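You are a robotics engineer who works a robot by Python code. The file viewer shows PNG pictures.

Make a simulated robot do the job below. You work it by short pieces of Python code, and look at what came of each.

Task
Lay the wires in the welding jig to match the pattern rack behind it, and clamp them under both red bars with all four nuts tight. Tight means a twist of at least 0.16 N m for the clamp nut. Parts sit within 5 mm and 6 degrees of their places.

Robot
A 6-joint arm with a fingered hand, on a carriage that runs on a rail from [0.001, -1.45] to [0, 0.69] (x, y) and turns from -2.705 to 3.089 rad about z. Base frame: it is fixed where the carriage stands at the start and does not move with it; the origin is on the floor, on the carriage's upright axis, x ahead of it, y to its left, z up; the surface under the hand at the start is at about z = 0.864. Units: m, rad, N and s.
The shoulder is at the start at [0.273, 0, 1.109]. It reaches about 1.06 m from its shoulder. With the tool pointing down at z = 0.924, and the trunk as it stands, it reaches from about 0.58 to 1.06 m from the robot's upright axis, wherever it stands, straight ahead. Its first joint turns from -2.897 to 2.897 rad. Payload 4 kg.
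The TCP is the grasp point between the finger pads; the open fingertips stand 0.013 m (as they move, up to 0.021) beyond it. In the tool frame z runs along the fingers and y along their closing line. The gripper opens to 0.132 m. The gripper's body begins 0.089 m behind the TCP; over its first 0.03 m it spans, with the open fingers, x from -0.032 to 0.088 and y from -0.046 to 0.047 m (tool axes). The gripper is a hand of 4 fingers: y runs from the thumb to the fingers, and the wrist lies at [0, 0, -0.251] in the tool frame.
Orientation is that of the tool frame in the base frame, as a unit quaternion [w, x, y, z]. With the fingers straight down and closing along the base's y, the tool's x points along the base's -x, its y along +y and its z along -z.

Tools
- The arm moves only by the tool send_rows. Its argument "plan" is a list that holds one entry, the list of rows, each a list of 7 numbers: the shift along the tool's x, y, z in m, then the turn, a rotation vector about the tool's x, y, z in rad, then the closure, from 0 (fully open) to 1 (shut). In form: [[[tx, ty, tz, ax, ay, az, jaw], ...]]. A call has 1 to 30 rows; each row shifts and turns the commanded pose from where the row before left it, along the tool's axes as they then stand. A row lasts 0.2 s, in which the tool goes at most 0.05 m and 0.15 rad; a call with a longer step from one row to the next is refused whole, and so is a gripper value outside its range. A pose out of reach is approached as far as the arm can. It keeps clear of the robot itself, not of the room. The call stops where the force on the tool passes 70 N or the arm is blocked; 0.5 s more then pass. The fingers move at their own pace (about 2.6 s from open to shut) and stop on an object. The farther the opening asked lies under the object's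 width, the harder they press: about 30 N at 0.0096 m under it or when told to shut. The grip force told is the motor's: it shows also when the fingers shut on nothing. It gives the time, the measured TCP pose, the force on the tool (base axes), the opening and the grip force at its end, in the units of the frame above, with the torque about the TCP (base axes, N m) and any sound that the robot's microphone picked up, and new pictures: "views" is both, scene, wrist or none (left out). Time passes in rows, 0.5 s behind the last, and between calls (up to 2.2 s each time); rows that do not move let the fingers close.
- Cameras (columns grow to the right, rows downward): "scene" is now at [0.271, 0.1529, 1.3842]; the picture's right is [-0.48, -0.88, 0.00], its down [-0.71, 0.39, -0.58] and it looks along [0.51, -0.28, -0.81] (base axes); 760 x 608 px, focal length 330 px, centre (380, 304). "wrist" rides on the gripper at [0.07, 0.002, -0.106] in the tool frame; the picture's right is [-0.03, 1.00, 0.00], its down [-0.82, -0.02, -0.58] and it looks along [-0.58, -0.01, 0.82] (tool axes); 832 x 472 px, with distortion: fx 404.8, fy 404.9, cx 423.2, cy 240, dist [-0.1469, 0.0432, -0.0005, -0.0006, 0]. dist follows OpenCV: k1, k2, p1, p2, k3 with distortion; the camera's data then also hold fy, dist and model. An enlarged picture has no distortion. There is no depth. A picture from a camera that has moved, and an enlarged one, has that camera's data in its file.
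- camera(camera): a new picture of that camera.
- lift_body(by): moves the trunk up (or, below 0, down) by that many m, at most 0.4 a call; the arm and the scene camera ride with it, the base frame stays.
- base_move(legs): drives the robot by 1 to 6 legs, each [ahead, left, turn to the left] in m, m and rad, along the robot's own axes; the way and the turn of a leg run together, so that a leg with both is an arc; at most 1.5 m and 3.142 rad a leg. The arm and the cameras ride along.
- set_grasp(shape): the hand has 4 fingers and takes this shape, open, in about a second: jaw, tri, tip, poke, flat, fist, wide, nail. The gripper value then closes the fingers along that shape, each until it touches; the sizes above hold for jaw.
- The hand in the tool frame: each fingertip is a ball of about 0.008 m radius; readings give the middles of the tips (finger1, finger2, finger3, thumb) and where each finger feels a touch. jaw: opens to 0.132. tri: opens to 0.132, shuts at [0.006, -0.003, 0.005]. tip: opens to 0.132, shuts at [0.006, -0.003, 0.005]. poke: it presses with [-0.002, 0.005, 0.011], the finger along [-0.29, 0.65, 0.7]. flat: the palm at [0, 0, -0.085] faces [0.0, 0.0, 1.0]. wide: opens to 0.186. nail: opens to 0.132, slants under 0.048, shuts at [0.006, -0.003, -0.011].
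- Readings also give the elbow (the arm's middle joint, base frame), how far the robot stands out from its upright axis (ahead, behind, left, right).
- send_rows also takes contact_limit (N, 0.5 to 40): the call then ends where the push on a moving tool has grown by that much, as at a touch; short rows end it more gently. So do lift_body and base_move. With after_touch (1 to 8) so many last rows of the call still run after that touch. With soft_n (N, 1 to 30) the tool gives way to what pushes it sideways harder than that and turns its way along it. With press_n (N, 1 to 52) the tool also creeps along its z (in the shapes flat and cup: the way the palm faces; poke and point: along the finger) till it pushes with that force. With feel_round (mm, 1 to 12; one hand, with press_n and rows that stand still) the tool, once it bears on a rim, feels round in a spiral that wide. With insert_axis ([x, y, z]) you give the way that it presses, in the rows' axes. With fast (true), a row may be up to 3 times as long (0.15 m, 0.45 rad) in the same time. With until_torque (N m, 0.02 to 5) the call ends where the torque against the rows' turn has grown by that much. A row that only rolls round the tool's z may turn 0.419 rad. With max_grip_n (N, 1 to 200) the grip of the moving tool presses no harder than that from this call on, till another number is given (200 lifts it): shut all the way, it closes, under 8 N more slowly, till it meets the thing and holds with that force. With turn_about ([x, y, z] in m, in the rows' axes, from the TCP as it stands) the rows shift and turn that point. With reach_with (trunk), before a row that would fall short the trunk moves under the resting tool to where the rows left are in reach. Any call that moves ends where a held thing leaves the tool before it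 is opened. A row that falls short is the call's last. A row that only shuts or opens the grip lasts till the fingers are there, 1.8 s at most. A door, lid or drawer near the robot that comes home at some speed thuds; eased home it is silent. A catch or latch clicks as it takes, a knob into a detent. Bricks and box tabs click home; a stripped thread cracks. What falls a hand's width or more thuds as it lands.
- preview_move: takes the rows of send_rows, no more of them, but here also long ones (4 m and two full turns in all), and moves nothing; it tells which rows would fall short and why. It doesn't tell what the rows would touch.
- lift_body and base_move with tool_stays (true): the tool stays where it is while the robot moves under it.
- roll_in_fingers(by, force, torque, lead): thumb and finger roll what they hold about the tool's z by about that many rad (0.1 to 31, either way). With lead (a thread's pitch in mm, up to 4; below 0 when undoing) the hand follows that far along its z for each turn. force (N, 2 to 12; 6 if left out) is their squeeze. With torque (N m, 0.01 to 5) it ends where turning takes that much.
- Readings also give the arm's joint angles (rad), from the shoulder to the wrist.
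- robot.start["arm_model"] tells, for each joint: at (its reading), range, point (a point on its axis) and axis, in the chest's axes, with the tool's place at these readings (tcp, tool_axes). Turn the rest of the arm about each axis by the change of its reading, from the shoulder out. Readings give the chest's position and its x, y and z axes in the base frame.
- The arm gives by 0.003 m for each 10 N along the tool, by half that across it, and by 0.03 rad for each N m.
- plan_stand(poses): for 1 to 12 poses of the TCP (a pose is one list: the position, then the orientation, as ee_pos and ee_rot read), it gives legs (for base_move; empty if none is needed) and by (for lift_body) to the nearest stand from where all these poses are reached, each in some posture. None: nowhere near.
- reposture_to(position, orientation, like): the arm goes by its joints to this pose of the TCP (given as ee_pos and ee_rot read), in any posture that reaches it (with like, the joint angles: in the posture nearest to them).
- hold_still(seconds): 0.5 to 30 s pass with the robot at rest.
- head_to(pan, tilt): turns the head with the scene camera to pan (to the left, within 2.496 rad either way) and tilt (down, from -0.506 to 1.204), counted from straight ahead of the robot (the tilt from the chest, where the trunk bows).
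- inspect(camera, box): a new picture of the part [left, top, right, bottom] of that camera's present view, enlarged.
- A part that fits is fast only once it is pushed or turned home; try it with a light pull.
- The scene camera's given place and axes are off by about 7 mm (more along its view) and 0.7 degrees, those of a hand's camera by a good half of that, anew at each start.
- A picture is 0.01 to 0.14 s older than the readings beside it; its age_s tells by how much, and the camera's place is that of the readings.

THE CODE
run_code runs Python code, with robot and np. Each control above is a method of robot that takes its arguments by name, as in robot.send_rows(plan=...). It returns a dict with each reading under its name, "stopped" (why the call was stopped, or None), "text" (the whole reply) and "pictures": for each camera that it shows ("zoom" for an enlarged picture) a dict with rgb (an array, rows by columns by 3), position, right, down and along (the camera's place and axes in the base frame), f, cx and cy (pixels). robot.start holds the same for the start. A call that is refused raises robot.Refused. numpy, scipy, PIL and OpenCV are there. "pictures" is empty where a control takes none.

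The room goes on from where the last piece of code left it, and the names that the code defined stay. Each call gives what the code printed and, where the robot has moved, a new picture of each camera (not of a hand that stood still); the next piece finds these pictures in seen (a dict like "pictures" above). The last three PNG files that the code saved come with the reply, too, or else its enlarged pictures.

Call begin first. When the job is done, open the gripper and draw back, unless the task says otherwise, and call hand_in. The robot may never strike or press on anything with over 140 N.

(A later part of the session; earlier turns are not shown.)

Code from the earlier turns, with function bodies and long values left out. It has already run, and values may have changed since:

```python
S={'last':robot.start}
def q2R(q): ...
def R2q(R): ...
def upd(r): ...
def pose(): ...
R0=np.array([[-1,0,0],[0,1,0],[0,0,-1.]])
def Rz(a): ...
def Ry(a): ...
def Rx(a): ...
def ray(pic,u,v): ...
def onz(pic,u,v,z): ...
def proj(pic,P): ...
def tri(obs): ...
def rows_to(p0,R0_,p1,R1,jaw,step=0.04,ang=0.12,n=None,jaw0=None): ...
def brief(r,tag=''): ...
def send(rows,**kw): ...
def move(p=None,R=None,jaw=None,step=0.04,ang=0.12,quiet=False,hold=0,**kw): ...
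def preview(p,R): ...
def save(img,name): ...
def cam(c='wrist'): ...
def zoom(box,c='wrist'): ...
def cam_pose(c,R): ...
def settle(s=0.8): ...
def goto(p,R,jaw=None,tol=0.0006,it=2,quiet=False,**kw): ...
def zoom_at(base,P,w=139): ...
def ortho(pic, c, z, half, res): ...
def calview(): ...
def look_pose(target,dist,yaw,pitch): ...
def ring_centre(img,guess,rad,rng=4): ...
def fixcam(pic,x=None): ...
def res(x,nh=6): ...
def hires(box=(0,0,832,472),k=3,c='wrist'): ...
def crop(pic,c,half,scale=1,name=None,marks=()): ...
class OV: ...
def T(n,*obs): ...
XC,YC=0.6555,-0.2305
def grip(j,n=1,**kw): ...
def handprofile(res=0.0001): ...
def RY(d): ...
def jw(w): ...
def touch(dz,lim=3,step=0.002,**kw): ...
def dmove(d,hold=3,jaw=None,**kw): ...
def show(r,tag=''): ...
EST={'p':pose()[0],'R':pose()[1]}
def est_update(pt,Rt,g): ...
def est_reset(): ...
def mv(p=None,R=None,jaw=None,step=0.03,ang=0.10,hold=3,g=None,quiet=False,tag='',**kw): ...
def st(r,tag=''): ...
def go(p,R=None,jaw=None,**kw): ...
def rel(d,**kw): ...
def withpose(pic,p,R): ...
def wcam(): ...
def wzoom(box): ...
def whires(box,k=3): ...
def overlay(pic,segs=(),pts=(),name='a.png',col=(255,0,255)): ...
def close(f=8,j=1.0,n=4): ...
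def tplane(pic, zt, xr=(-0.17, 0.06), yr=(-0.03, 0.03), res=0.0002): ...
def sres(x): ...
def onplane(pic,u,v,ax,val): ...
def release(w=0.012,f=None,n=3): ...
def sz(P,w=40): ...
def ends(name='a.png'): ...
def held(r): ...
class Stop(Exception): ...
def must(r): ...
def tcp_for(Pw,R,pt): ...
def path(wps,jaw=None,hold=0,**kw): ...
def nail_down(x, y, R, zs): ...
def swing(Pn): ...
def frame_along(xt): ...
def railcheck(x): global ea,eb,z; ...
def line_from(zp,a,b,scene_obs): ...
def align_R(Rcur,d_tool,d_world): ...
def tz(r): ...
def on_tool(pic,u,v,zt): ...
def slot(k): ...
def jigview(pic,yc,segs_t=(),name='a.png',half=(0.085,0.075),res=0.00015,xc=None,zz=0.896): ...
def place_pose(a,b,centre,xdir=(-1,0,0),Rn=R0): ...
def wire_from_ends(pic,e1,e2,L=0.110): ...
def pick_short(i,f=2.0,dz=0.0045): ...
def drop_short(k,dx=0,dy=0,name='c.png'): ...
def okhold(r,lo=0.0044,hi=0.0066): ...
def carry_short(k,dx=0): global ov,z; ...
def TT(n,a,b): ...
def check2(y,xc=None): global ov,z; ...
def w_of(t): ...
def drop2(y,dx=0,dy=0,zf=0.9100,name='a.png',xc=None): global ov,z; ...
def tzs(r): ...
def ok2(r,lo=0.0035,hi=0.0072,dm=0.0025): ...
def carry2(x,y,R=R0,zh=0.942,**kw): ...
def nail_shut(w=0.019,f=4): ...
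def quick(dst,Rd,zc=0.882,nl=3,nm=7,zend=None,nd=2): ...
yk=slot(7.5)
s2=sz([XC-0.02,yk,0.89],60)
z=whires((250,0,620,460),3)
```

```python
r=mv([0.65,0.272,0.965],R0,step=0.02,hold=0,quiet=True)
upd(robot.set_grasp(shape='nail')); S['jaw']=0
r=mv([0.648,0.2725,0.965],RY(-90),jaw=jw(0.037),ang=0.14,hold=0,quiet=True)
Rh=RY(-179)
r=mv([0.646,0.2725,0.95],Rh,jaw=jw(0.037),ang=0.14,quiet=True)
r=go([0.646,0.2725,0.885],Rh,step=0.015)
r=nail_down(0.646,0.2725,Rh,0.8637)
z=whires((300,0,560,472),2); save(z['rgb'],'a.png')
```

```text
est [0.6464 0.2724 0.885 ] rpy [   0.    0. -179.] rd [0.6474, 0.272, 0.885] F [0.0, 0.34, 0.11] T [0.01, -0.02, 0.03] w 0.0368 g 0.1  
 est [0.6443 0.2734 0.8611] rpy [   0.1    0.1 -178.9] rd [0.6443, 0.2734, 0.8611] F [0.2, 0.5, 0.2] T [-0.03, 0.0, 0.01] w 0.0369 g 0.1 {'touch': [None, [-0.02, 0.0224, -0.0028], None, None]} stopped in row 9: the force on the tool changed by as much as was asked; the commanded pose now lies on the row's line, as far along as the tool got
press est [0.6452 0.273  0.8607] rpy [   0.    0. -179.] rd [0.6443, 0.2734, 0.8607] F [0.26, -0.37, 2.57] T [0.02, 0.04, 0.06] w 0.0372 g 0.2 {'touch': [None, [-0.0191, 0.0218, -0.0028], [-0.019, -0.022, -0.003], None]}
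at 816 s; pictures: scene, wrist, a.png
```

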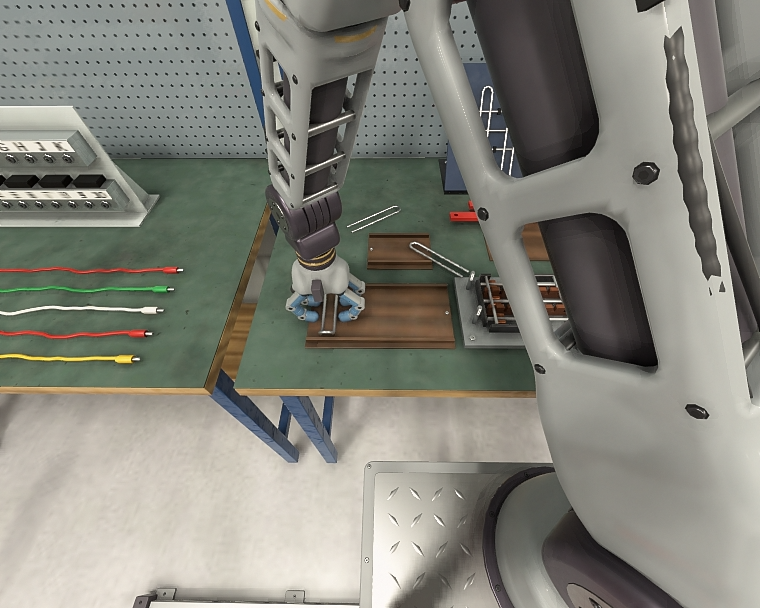

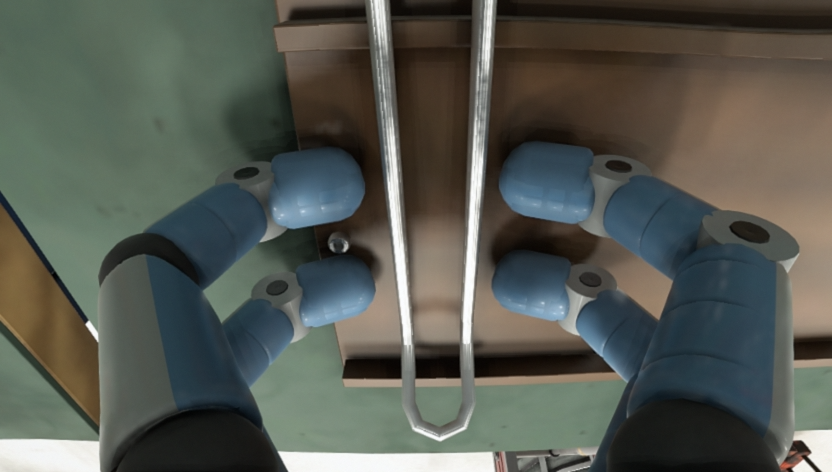

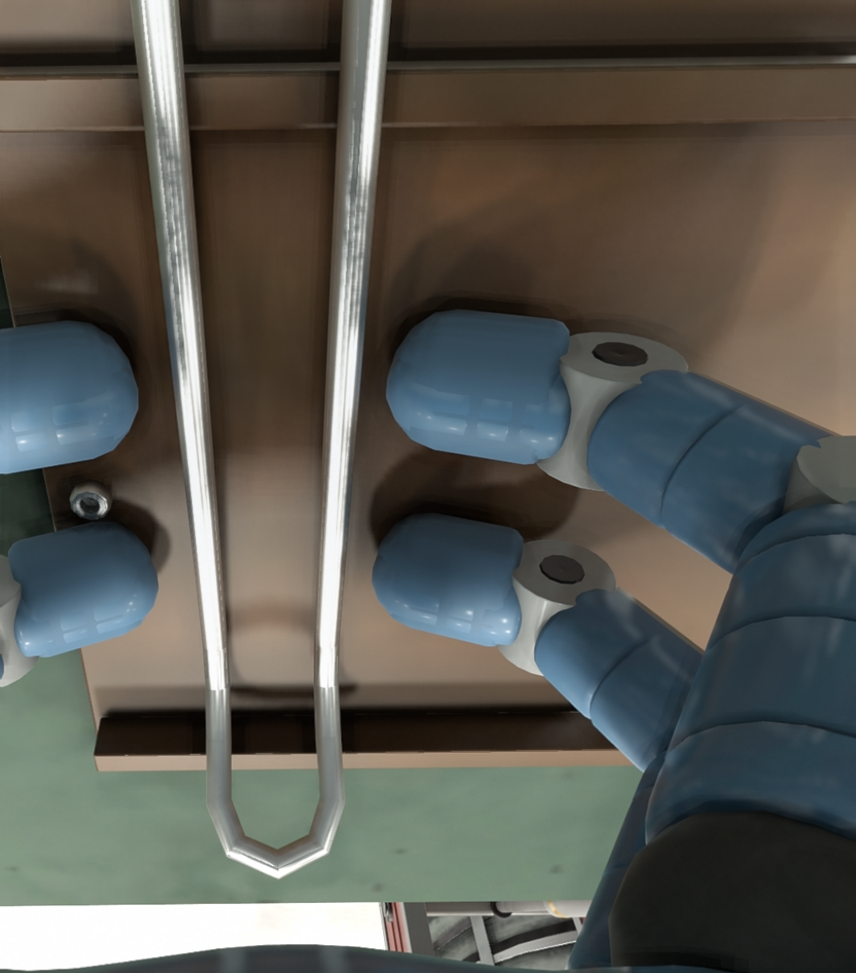

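```python
r=nail_shut(0.019,4); print(r['fingertips'])
if held(r):
    p=EST['p'].copy(); p[2]=pose()[0][2]; EST['p']=p.copy()
    R2=Ry(0.105)@RY(-180)
    r=path([(p+[0,0,0.013],R2,2),(p+[-0.036,-0.015,0.013],R2,3),(p+[-0.036,-0.015,0.008],R2,1)])
    if not r['stopped']: release(0.037)
z=whires((300,0,560,472),2); save(z['rgb'],'a.png')
s2=sz([0.63,0.26,0.87],70); save(s2['rgb'],'c.png')
```

```text
shut est [0.6452 0.273  0.8607] rpy [   0.    0. -179.] rd [0.6454, 0.272, 0.8604] F [0.29, -0.01, 2.34] T [0.02, -0.01, -0.01] w 0.0249 g 3.7 {'touch': [[0.0177, 0.0141, -0.01], [-0.0182, 0.0138, -0.0087], [-0.0179, -0.0141, -0.0096], [0.0174, -0.0173, -0.0087]]} 
[[0.0189, 0.0189, -0.0108], [-0.0182, 0.0195, -0.0116], [-0.0174, -0.0185, -0.0113], [0.0181, -0.0213, -0.0121]]
path est [0.6089 0.2577 0.8686] rpy [  0.  -6. 180.] rd [0.6076, 0.2561, 0.8699] F [-0.1, 0.7, 0.4] T [-0.01, 0.01, -0.02] w 0.0241 g 3.7 {'touch': [[0.0177, 0.0117, -0.01], [-0.0208, 0.013, -0.0069], [-0.0184, -0.0127, -0.0065], [0.0189, -0.0151, -0.0099]]} 
open est [0.6089 0.2577 0.8686] rpy [  0.  -6. 180.] rd [0.6078, 0.2561, 0.8695] F [-0.16, 0.11, 0.45] T [0.02, 0.01, -0.01] w 0.0355 g 0.1
at 822 s; pictures: scene, wrist, a.png, c.png
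```

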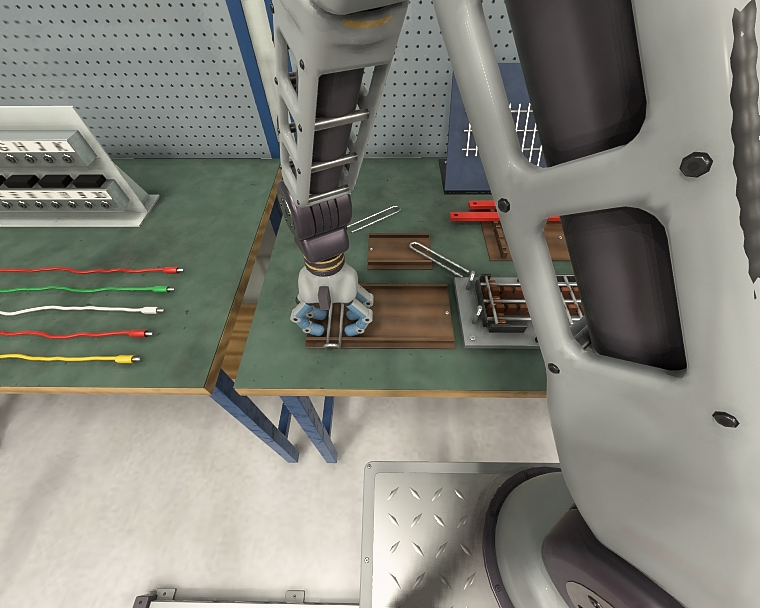

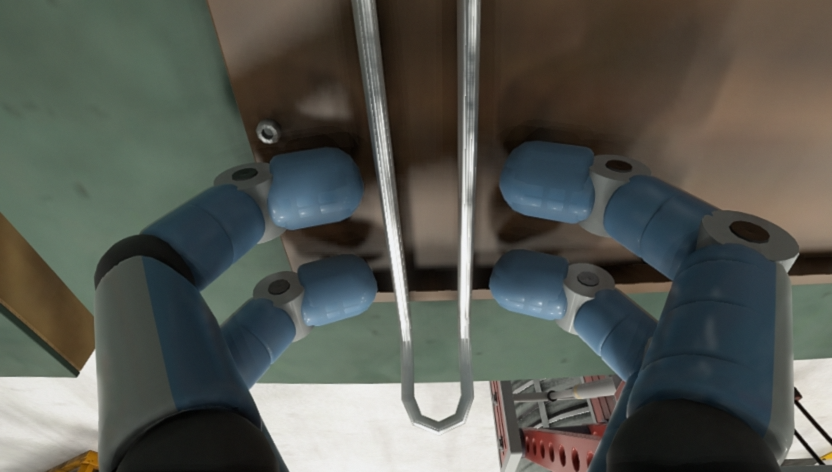

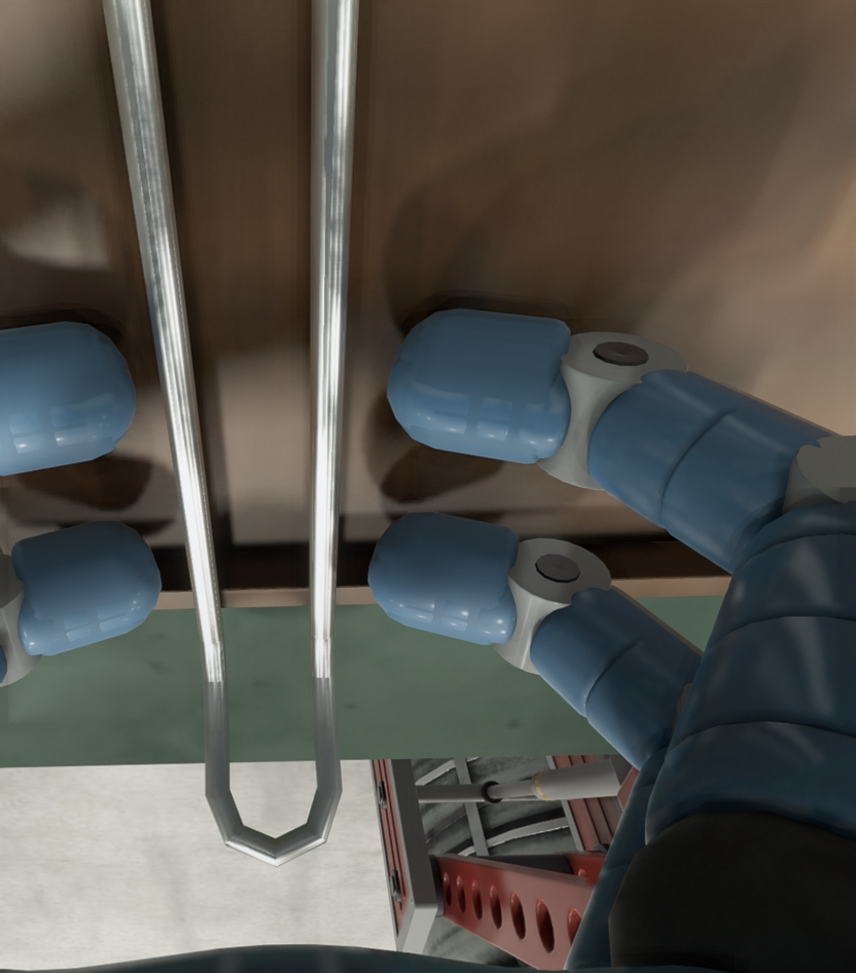

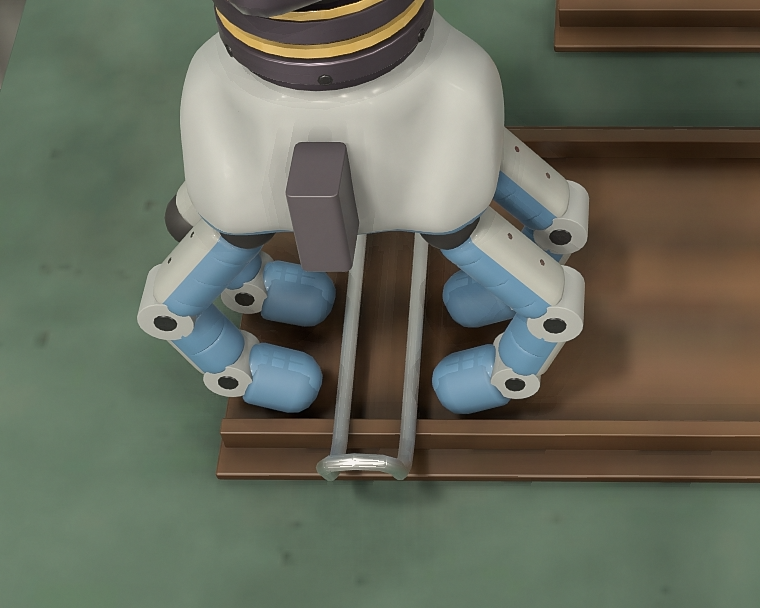

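```python
r=mv([0.615,0.257,0.92],RY(-180),step=0.01,hold=0,quiet=True)
r=mv([0.63,0.257,0.975],RY(-180),step=0.02,quiet=True)
upd(robot.set_grasp(shape='jaw')); S['jaw']=0
r=mv([0.62,0.257,0.975],RY(-90),jaw=jw(0.045),ang=0.14,hold=0,quiet=True)
r=mv([0.614,0.257,0.96],R0,jaw=jw(0.045),ang=0.14,quiet=True)
r=go([0.614,0.257,0.915],R0,step=0.012)
z=whires((130,0,730,460),3)
ov=OV(z,[0.635,0.257],0.876,(0.10,0.05),0.0002,'a.png')
```

```text
est [0.6139 0.2571 0.9147] rpy [-0.  0. -0.] rd [0.6135, 0.2575, 0.9137] F [0.25, -0.05, -0.39] T [0.01, -0.02, 0.03] w 0.0443 g 0.1
at 834 s; pictures: scene, wrist, a.png
```

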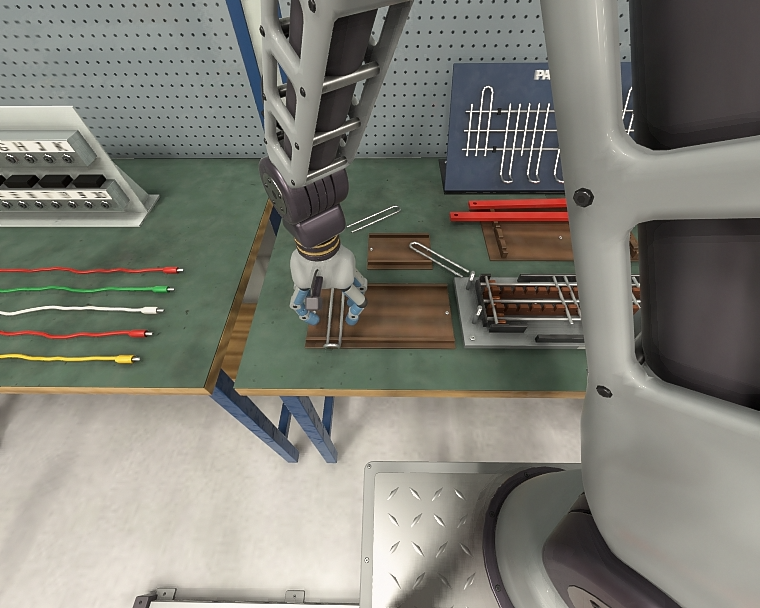

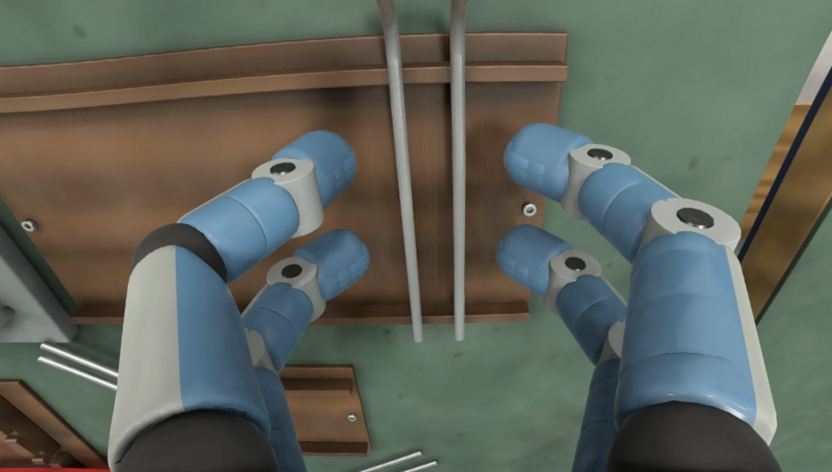

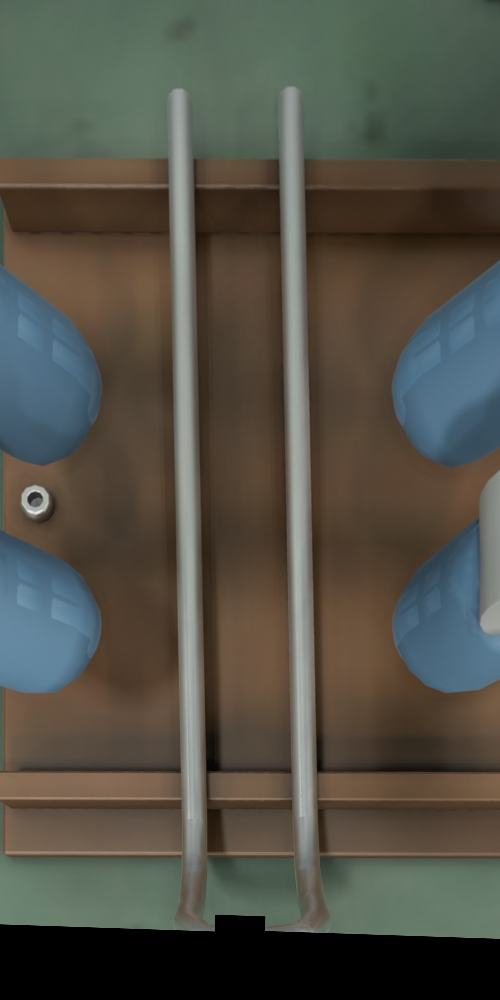

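```python
Rh=RY(1.3)
r=mv([0.6158,0.2578,0.895],Rh,jaw=jw(0.040),step=0.008,quiet=True)
r=go([0.6158,0.2578,0.8827],Rh,step=0.004)
r=close(3,j=jw(0.022),n=6); print(tzs(r))
if okhold(r,0.0047,0.0064):
    yk=slot(4.5)
    carry2(XC+0.0545-0.0983,yk+0.001,zh=0.947)
    check2(yk)
```

```text
est [0.616  0.2578 0.8826] rpy [-0.  -0.1  1.3] rd [0.6164, 0.2578, 0.8824] F [0.06, 0.1, -0.25] T [-0.02, -0.02, -0.02] w 0.0407 g 0.1  
close est [0.616  0.2578 0.8826] rpy [-0.  -0.1  1.3] rd [0.6164, 0.2577, 0.8825] F [-0.21, -0.13, -0.12] T [0.01, 0.0, -0.01] w 0.0239 g 2.9 {'touch': [[0.0189, 0.0143, 0.0051], [-0.0186, 0.0147, 0.0055], [-0.019, -0.013, 0.0069], [0.0175, -0.0131, 0.005]]} 
[[0.0183, 0.0202, 0.0048], [-0.0176, 0.0198, 0.0049], [-0.0179, -0.0206, 0.0048], [0.0187, -0.0194, 0.0047]]
[0.0051, 0.0055, 0.0069, 0.005]
[0.0059, 0.0059, 0.0056, 0.0064] 0.0238
[0.006, 0.0064, 0.0059, 0.0067] 0.0238
 est [ 0.6116 -0.1303  0.914 ] rpy [0. 0. 0.] rd [0.6115, -0.1296, 0.914] F [0.07, -0.01, -0.85] T [-0.03, -0.04, -0.04] w 0.0245 g 3.2 {'touch': [[0.019, 0.0138, 0.0063], [-0.0179, 0.0137, 0.0056], [-0.0192, -0.0125, 0.0055], [0.0174, -0.0125, 0.0053]]} 
[0.0063, 0.0056, 0.0055, 0.0053] 0.0245
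at 849 s; pictures: scene, wrist, a.png
```

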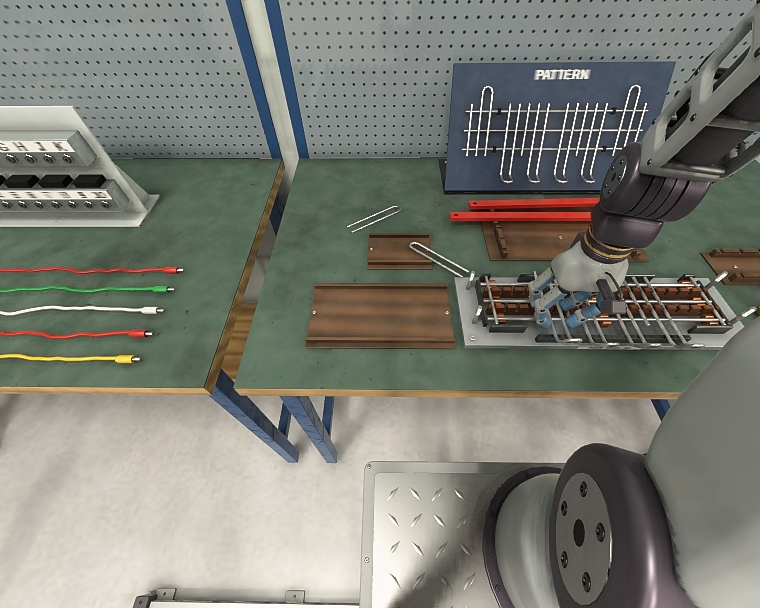

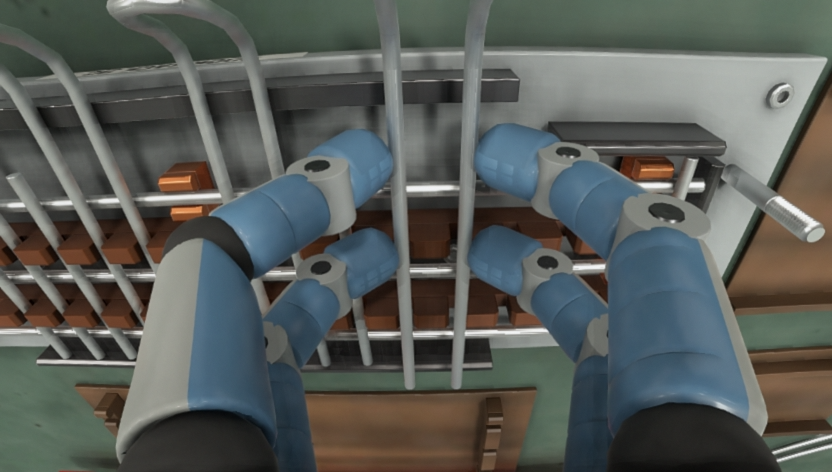

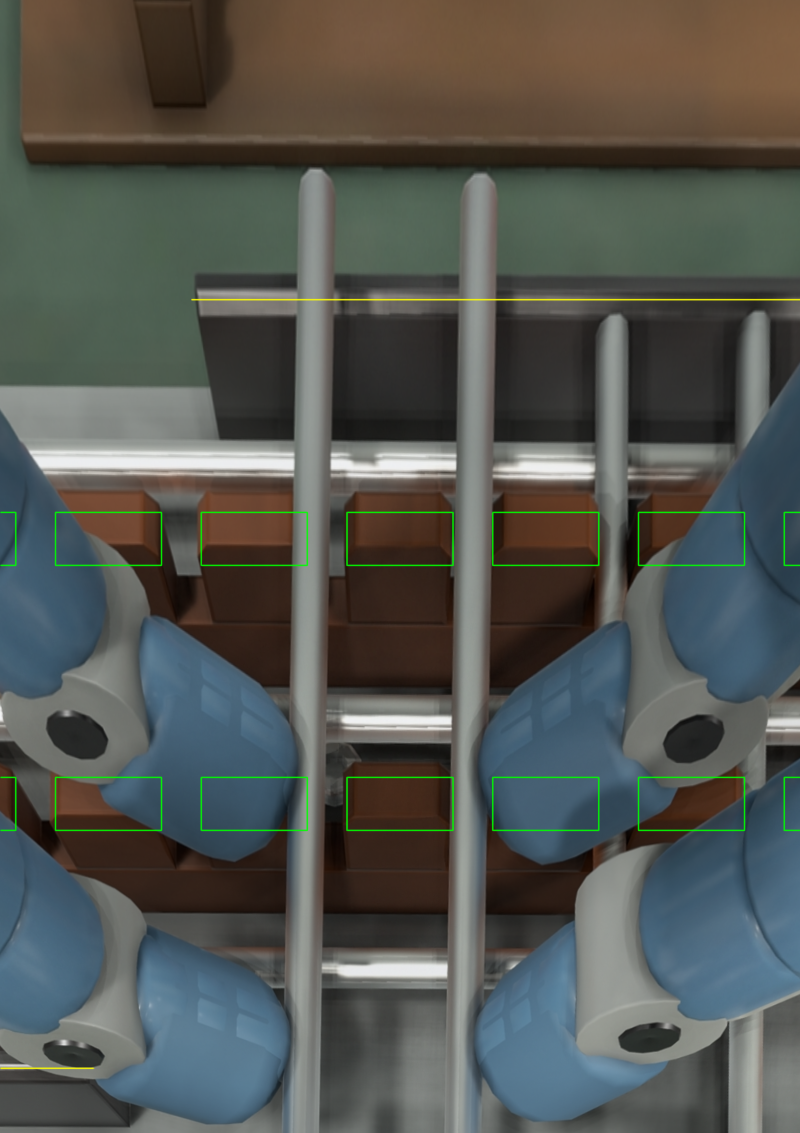

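```python
r=mv(EST['p']+[0.0014,-0.0018,0],Rz(np.radians(0.6))@EST['R'],step=0.002,g=0,hold=2); ok2(r)
check2(yk)
```

```text
est [ 0.613  -0.1321  0.914 ] rpy [0.  0.  0.6] rd [0.612, -0.1318, 0.9132] F [-0.01, -0.08, -0.86] T [0.01, -0.01, -0.02] w 0.0245 g 3.1 {'touch': [[0.0187, 0.0138, 0.0064], [-0.018, 0.0143, 0.0057], [-0.0194, -0.0126, 0.0062], [0.0175, -0.0135, 0.0051]]} 
[0.0064, 0.0057, 0.0062, 0.0051] 0.0245
at 850 s; pictures: scene, wrist, a.png
```

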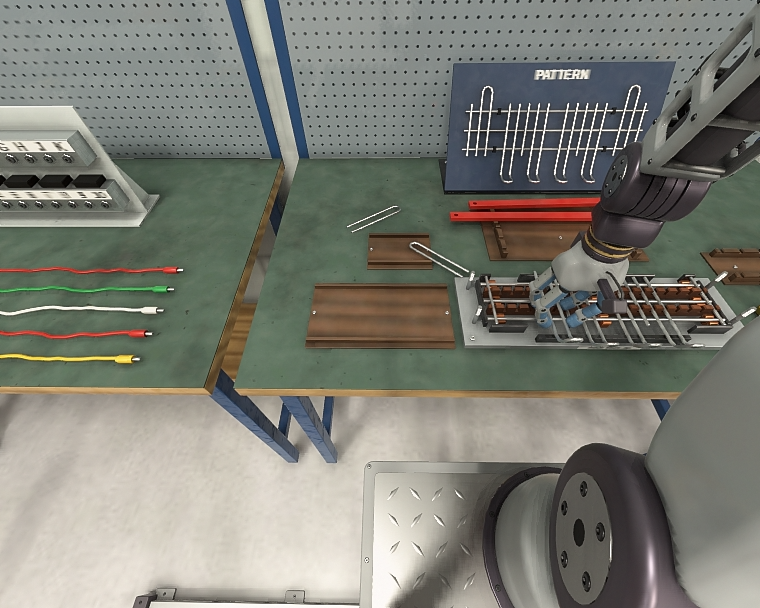

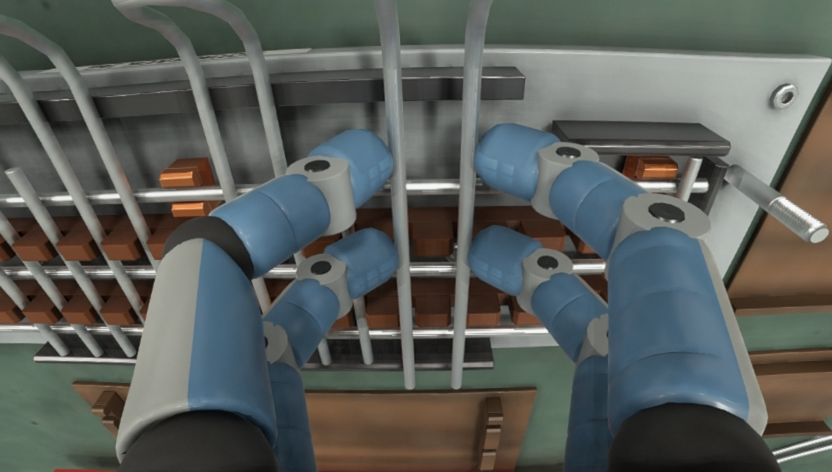

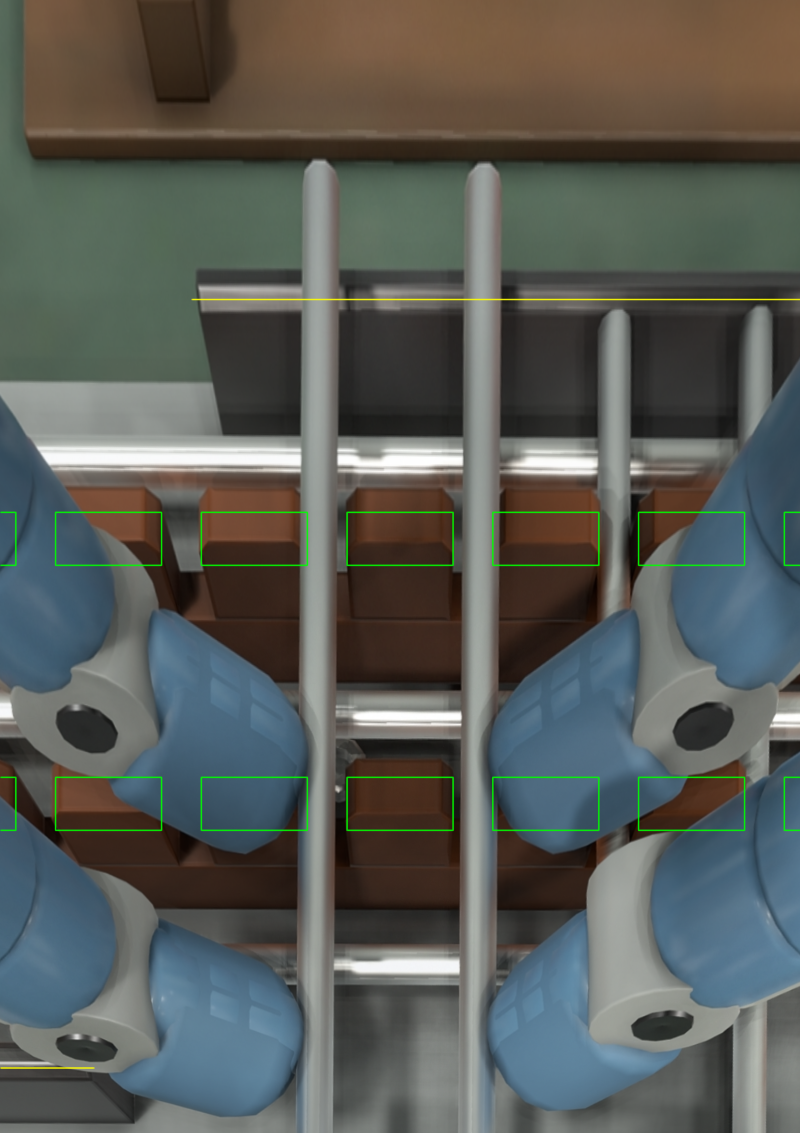

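```python
drop2(yk,dx=0.0004,dy=-0.0002,xc=XC-0.015)
r=mv([0.70,0.10,0.99],R0,step=0.04)
s2=sz([XC-0.02,-0.2,0.89],90); save(s2['rgb'],'c.png')
```

```text
est [ 0.6122 -0.1316  0.9107] rpy [0.  0.1 0.6] rd [0.6122, -0.1316, 0.9107] F [-0.7, -0.4, 0.0] T [-0.02, -0.02, 0.01] w 0.0247 g 3.2 {'touch': [[0.0187, 0.0139, 0.0059], [-0.0175, 0.0134, 0.0066], [-0.0186, -0.0151, 0.0081], [0.0179, -0.0129, 0.0063]]} stopped in row 3: the force on the tool changed by as much as was asked; the commanded pose now lies on the row's line, as far along as the tool got
open est [ 0.6122 -0.1316  0.9107] rpy [0.  0.1 0.6] rd [0.6123, -0.1316, 0.9108] F [-0.13, -0.03, 0.37] T [-0.01, 0.0, 0.01] w 0.0318 g 0.1  
 est [0.7032 0.0972 0.9911] rpy [0.1 0.1 0. ] rd [0.7032, 0.0972, 0.9911] F [0.14, 0.15, 0.37] T [0.02, -0.01, 0.01] w 0.0691 g 0.1
at 858 s; pictures: scene, wrist, a.png, c.png
```

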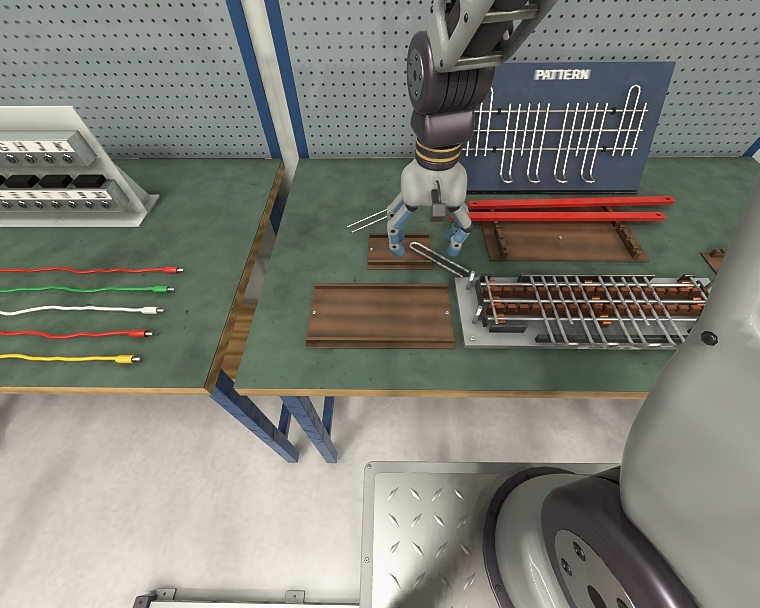

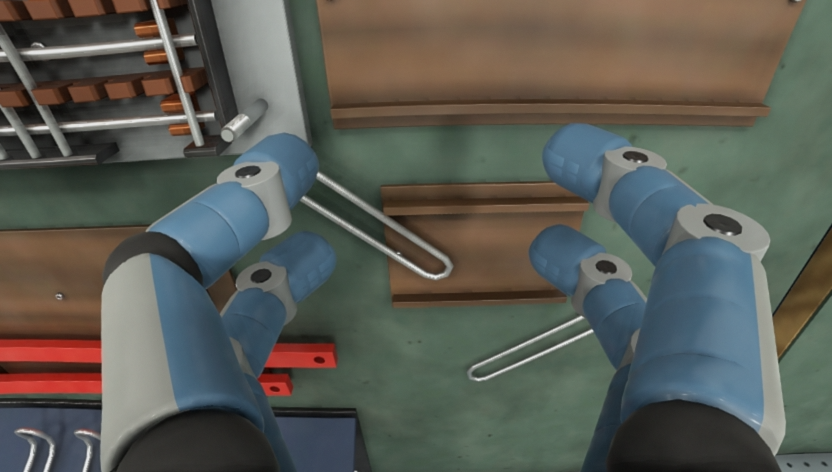

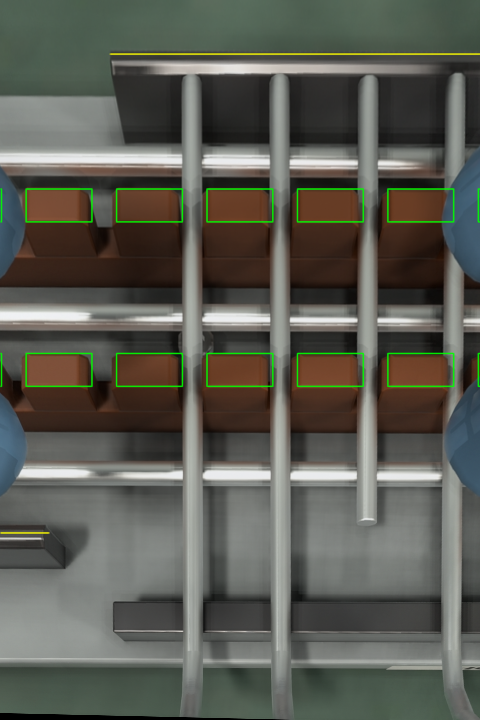

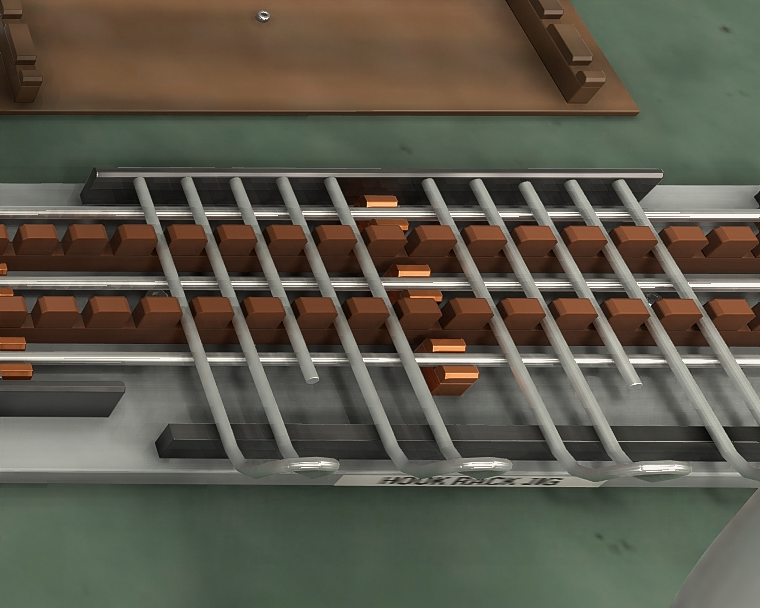

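```python
d=np.array([0.8262-0.731,0.1069-0.0,0]); d/=np.linalg.norm(d); print(np.degrees(np.arctan2(d[1],d[0])))
Rl=frame_along(-d)
est_reset()
r=go([0.785,0.061,0.95],Rl,step=0.02,ang=0.12)
z=whires((200,0,660,460),3); zA=z
ov=OV(z,[0.78,0.055],0.872,(0.08,0.08),0.0002,'a.png')
s2=sz([0.78,0.055,0.87],45); save(s2['rgb'],'c.png')
save(zoom([440,55,690,200],'scene')['rgb'],'b.png')
```

```text
48.31327668658246
 est [0.7848 0.061  0.9502] rpy [ 0.   0.  48.3] rd [0.7843, 0.0611, 0.9507] F [0.32, 0.21, -0.09] T [-0.03, 0.0, -0.01] w 0.0691 g 0.1
at 861 s; pictures: scene, wrist, a.png, c.png, b.png
```

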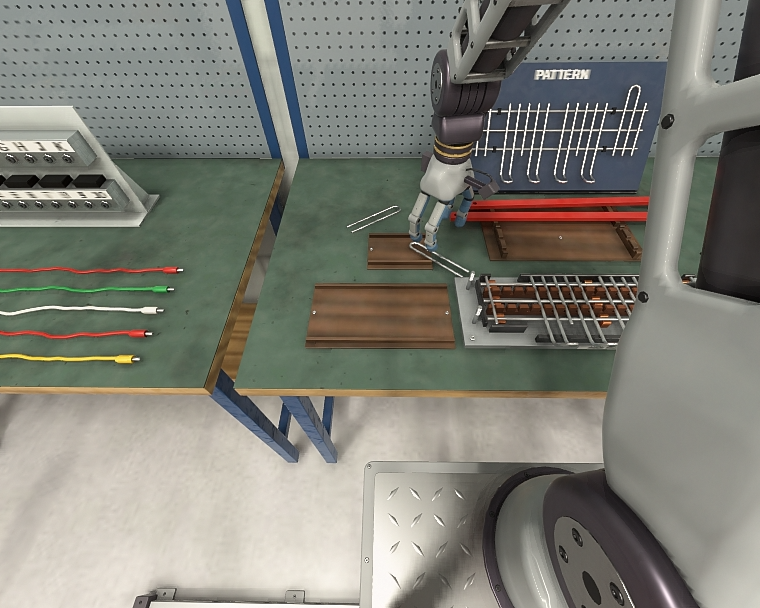

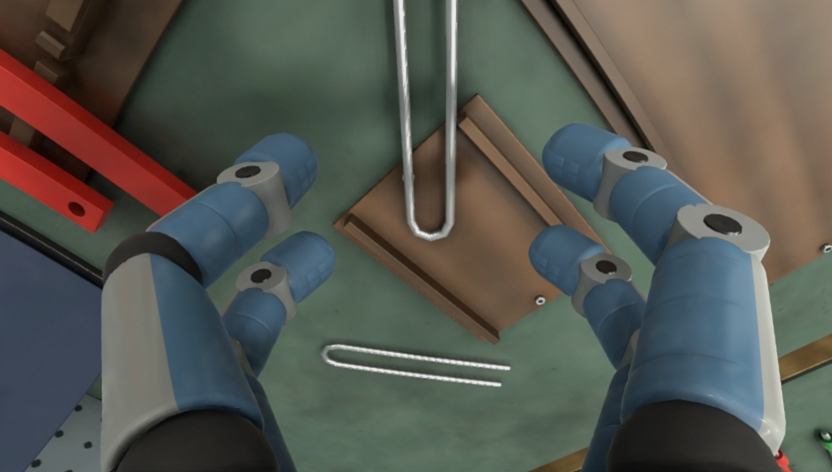

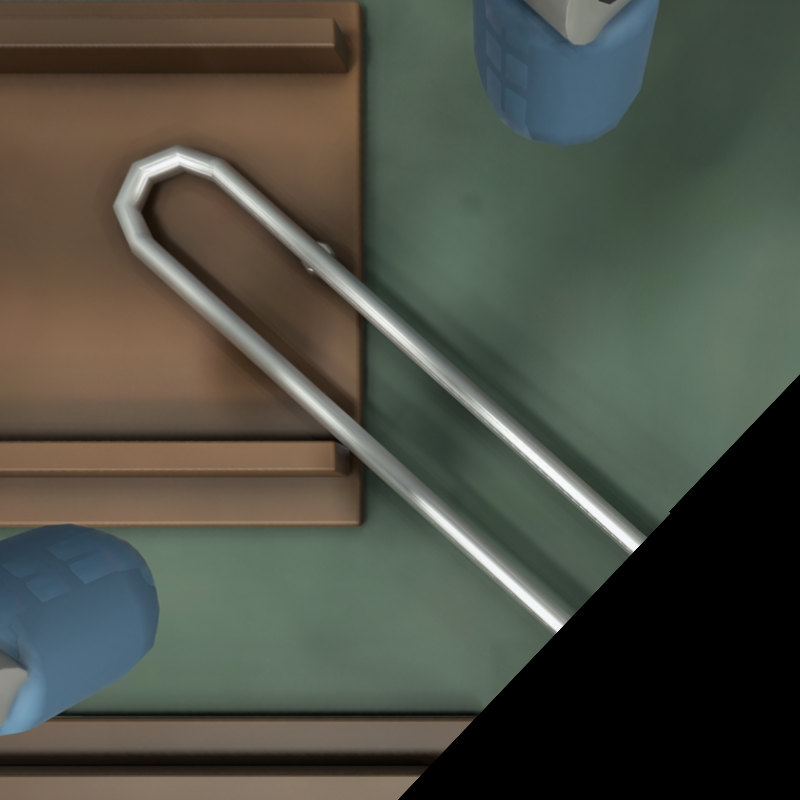

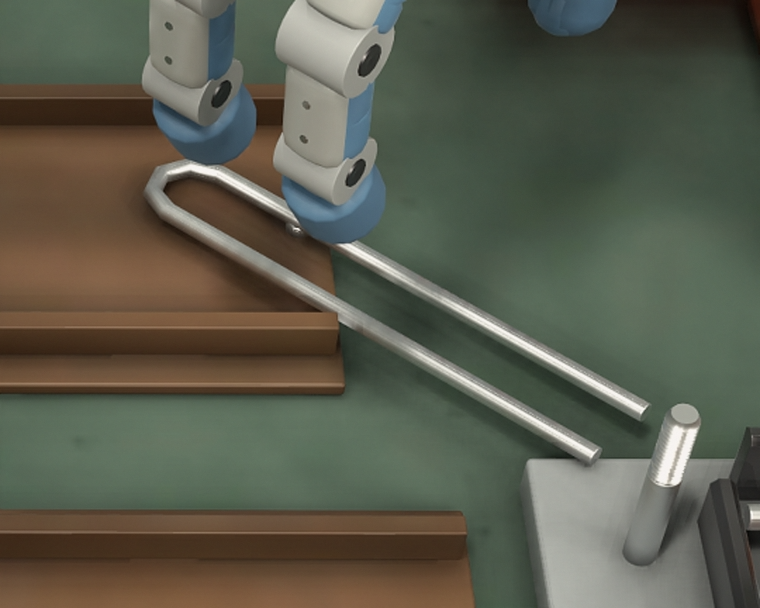

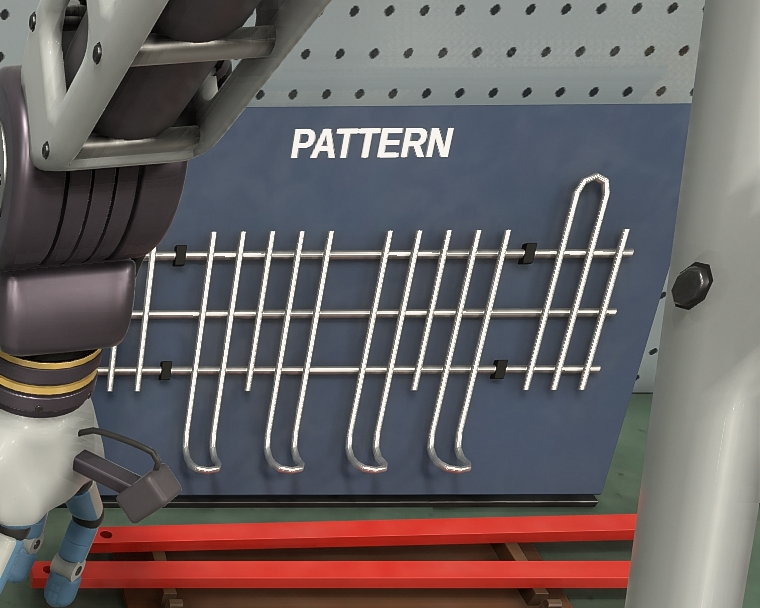

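```python
r=go([0.76,0.033,0.95],Rl,step=0.02,ang=0.12)
zB=whires((200,0,660,460),3)
ovB=OV(zB,[0.775,0.05],0.872,(0.07,0.07),0.0002,'a.png')
Rs=RY(-41.7)
r=go([0.775,0.055,0.955],Rs,jaw=jw(0.12),step=0.02,ang=0.13)
zC=whires((130,0,730,460),3)
ovC=OV(zC,[0.775,0.05],0.872,(0.07,0.07),0.0002,'b.png')
ovA=OV(zA,[0.775,0.05],0.872,(0.07,0.07),0.0002,'c.png')
```

```text
est [0.7597 0.0331 0.9502] rpy [ 0.   0.  48.4] rd [0.7587, 0.0334, 0.951] F [0.17, -0.17, 0.12] T [0.0, 0.02, 0.0] w 0.0691 g 0.0  
 est [0.7748 0.0551 0.9552] rpy [  0.1   0.  -41.7] rd [0.7742, 0.0554, 0.9556] F [0.14, 0.17, -0.5] T [-0.02, -0.01, -0.04] w 0.1206 g 0.1
at 867 s; pictures: scene, wrist, a.png, b.png, c.png
```

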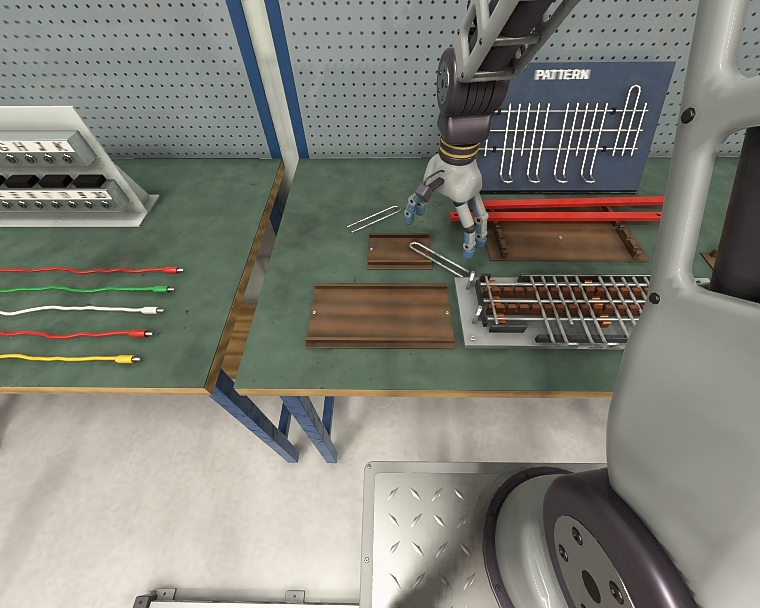

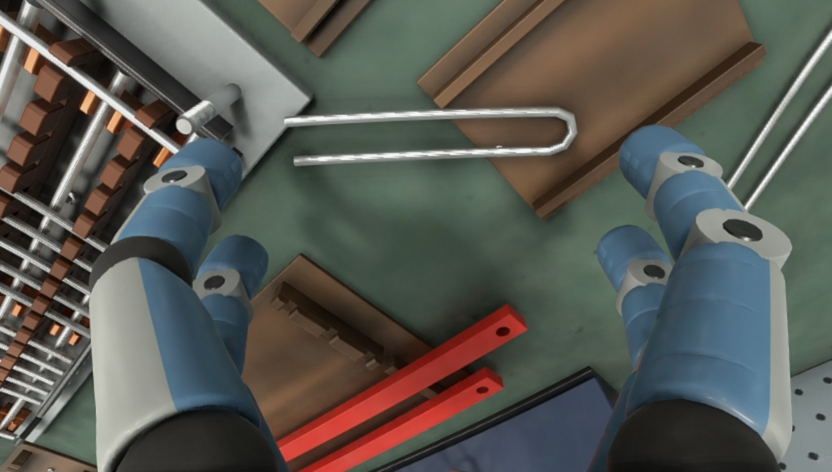

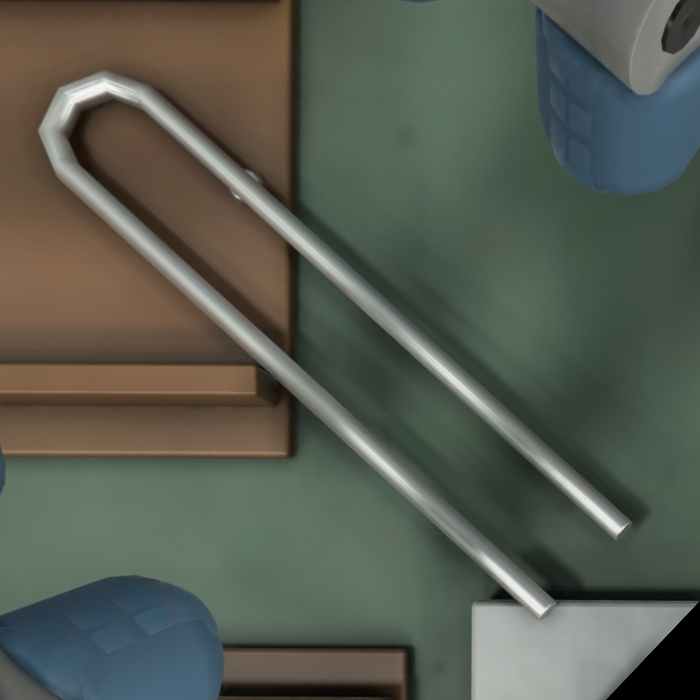

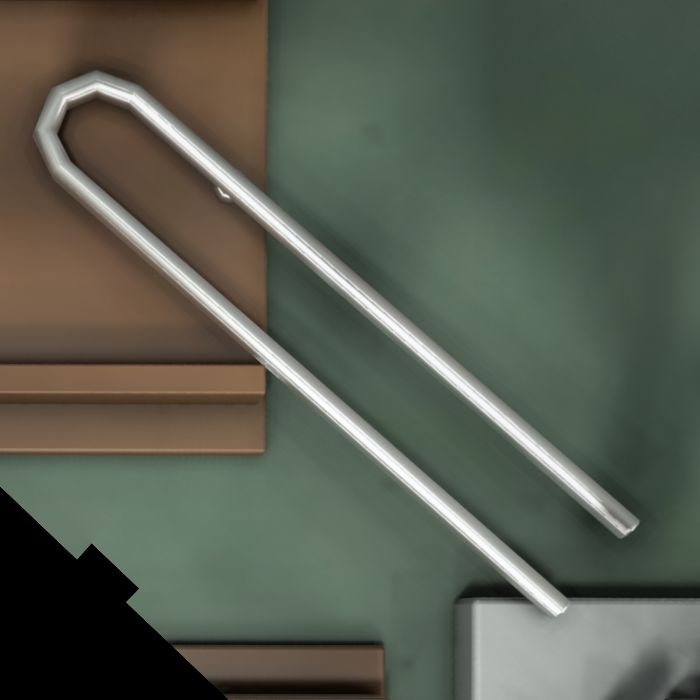

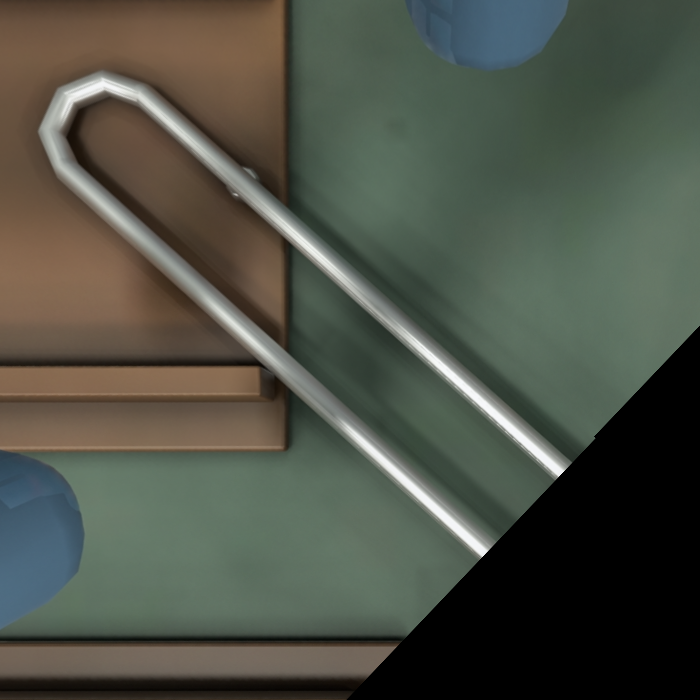

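```python
E=(ovB.P(547,610)+ovB.P(624,530))/2; U=(ovB.P(70,175)+ovB.P(150,102))/2
u=U-E; u[2]=0; u/=np.linalg.norm(u); l=np.array([-u[1],u[0],0]); print(E,u)
xt=-u*np.cos(0.04)+np.array([0,0,np.sin(0.04)]); yt=l*np.cos(0.07)+np.array([0,0,np.sin(0.07)]); yt-=xt*(yt@xt); yt/=np.linalg.norm(yt)
Rl=np.stack([xt,yt,np.cross(xt,yt)],1)
C=E+0.043*u; C[2]=0.8708; G=C+0.011*Rl[:,2]; print(G)
r=mv([0.775,0.05,0.965],RY(0),ang=0.14,hold=0,quiet=True)
upd(robot.set_grasp(shape='nail')); S['jaw']=0
r=mv(G+[0,0,0.09],Rl,jaw=jw(0.037),ang=0.12,hold=4,quiet=True)
r=go(G+[0,0,0.022],Rl,step=0.012,contact_limit=3)
z=whires((250,0,620,460),3)
ov=OV(z,[0.765,0.04],0.872,(0.06,0.06),0.00015,'a.png')
s2=sz([0.76,0.04,0.87],45); save(s2['rgb'],'c.png')
```

```text
[0.731  0.0029 0.872 ] [0.672  0.7405 0.    ]
[0.759  0.0349 0.8598]
 est [0.7589 0.0349 0.8816] rpy [ 4.   2.3 47.8] rd [0.7586, 0.0348, 0.8807] F [-0.05, -0.04, -0.08] T [-0.01, 0.0, -0.01] w 0.0369 g 0.0
at 877 s; pictures: scene, wrist, a.png, c.png
```

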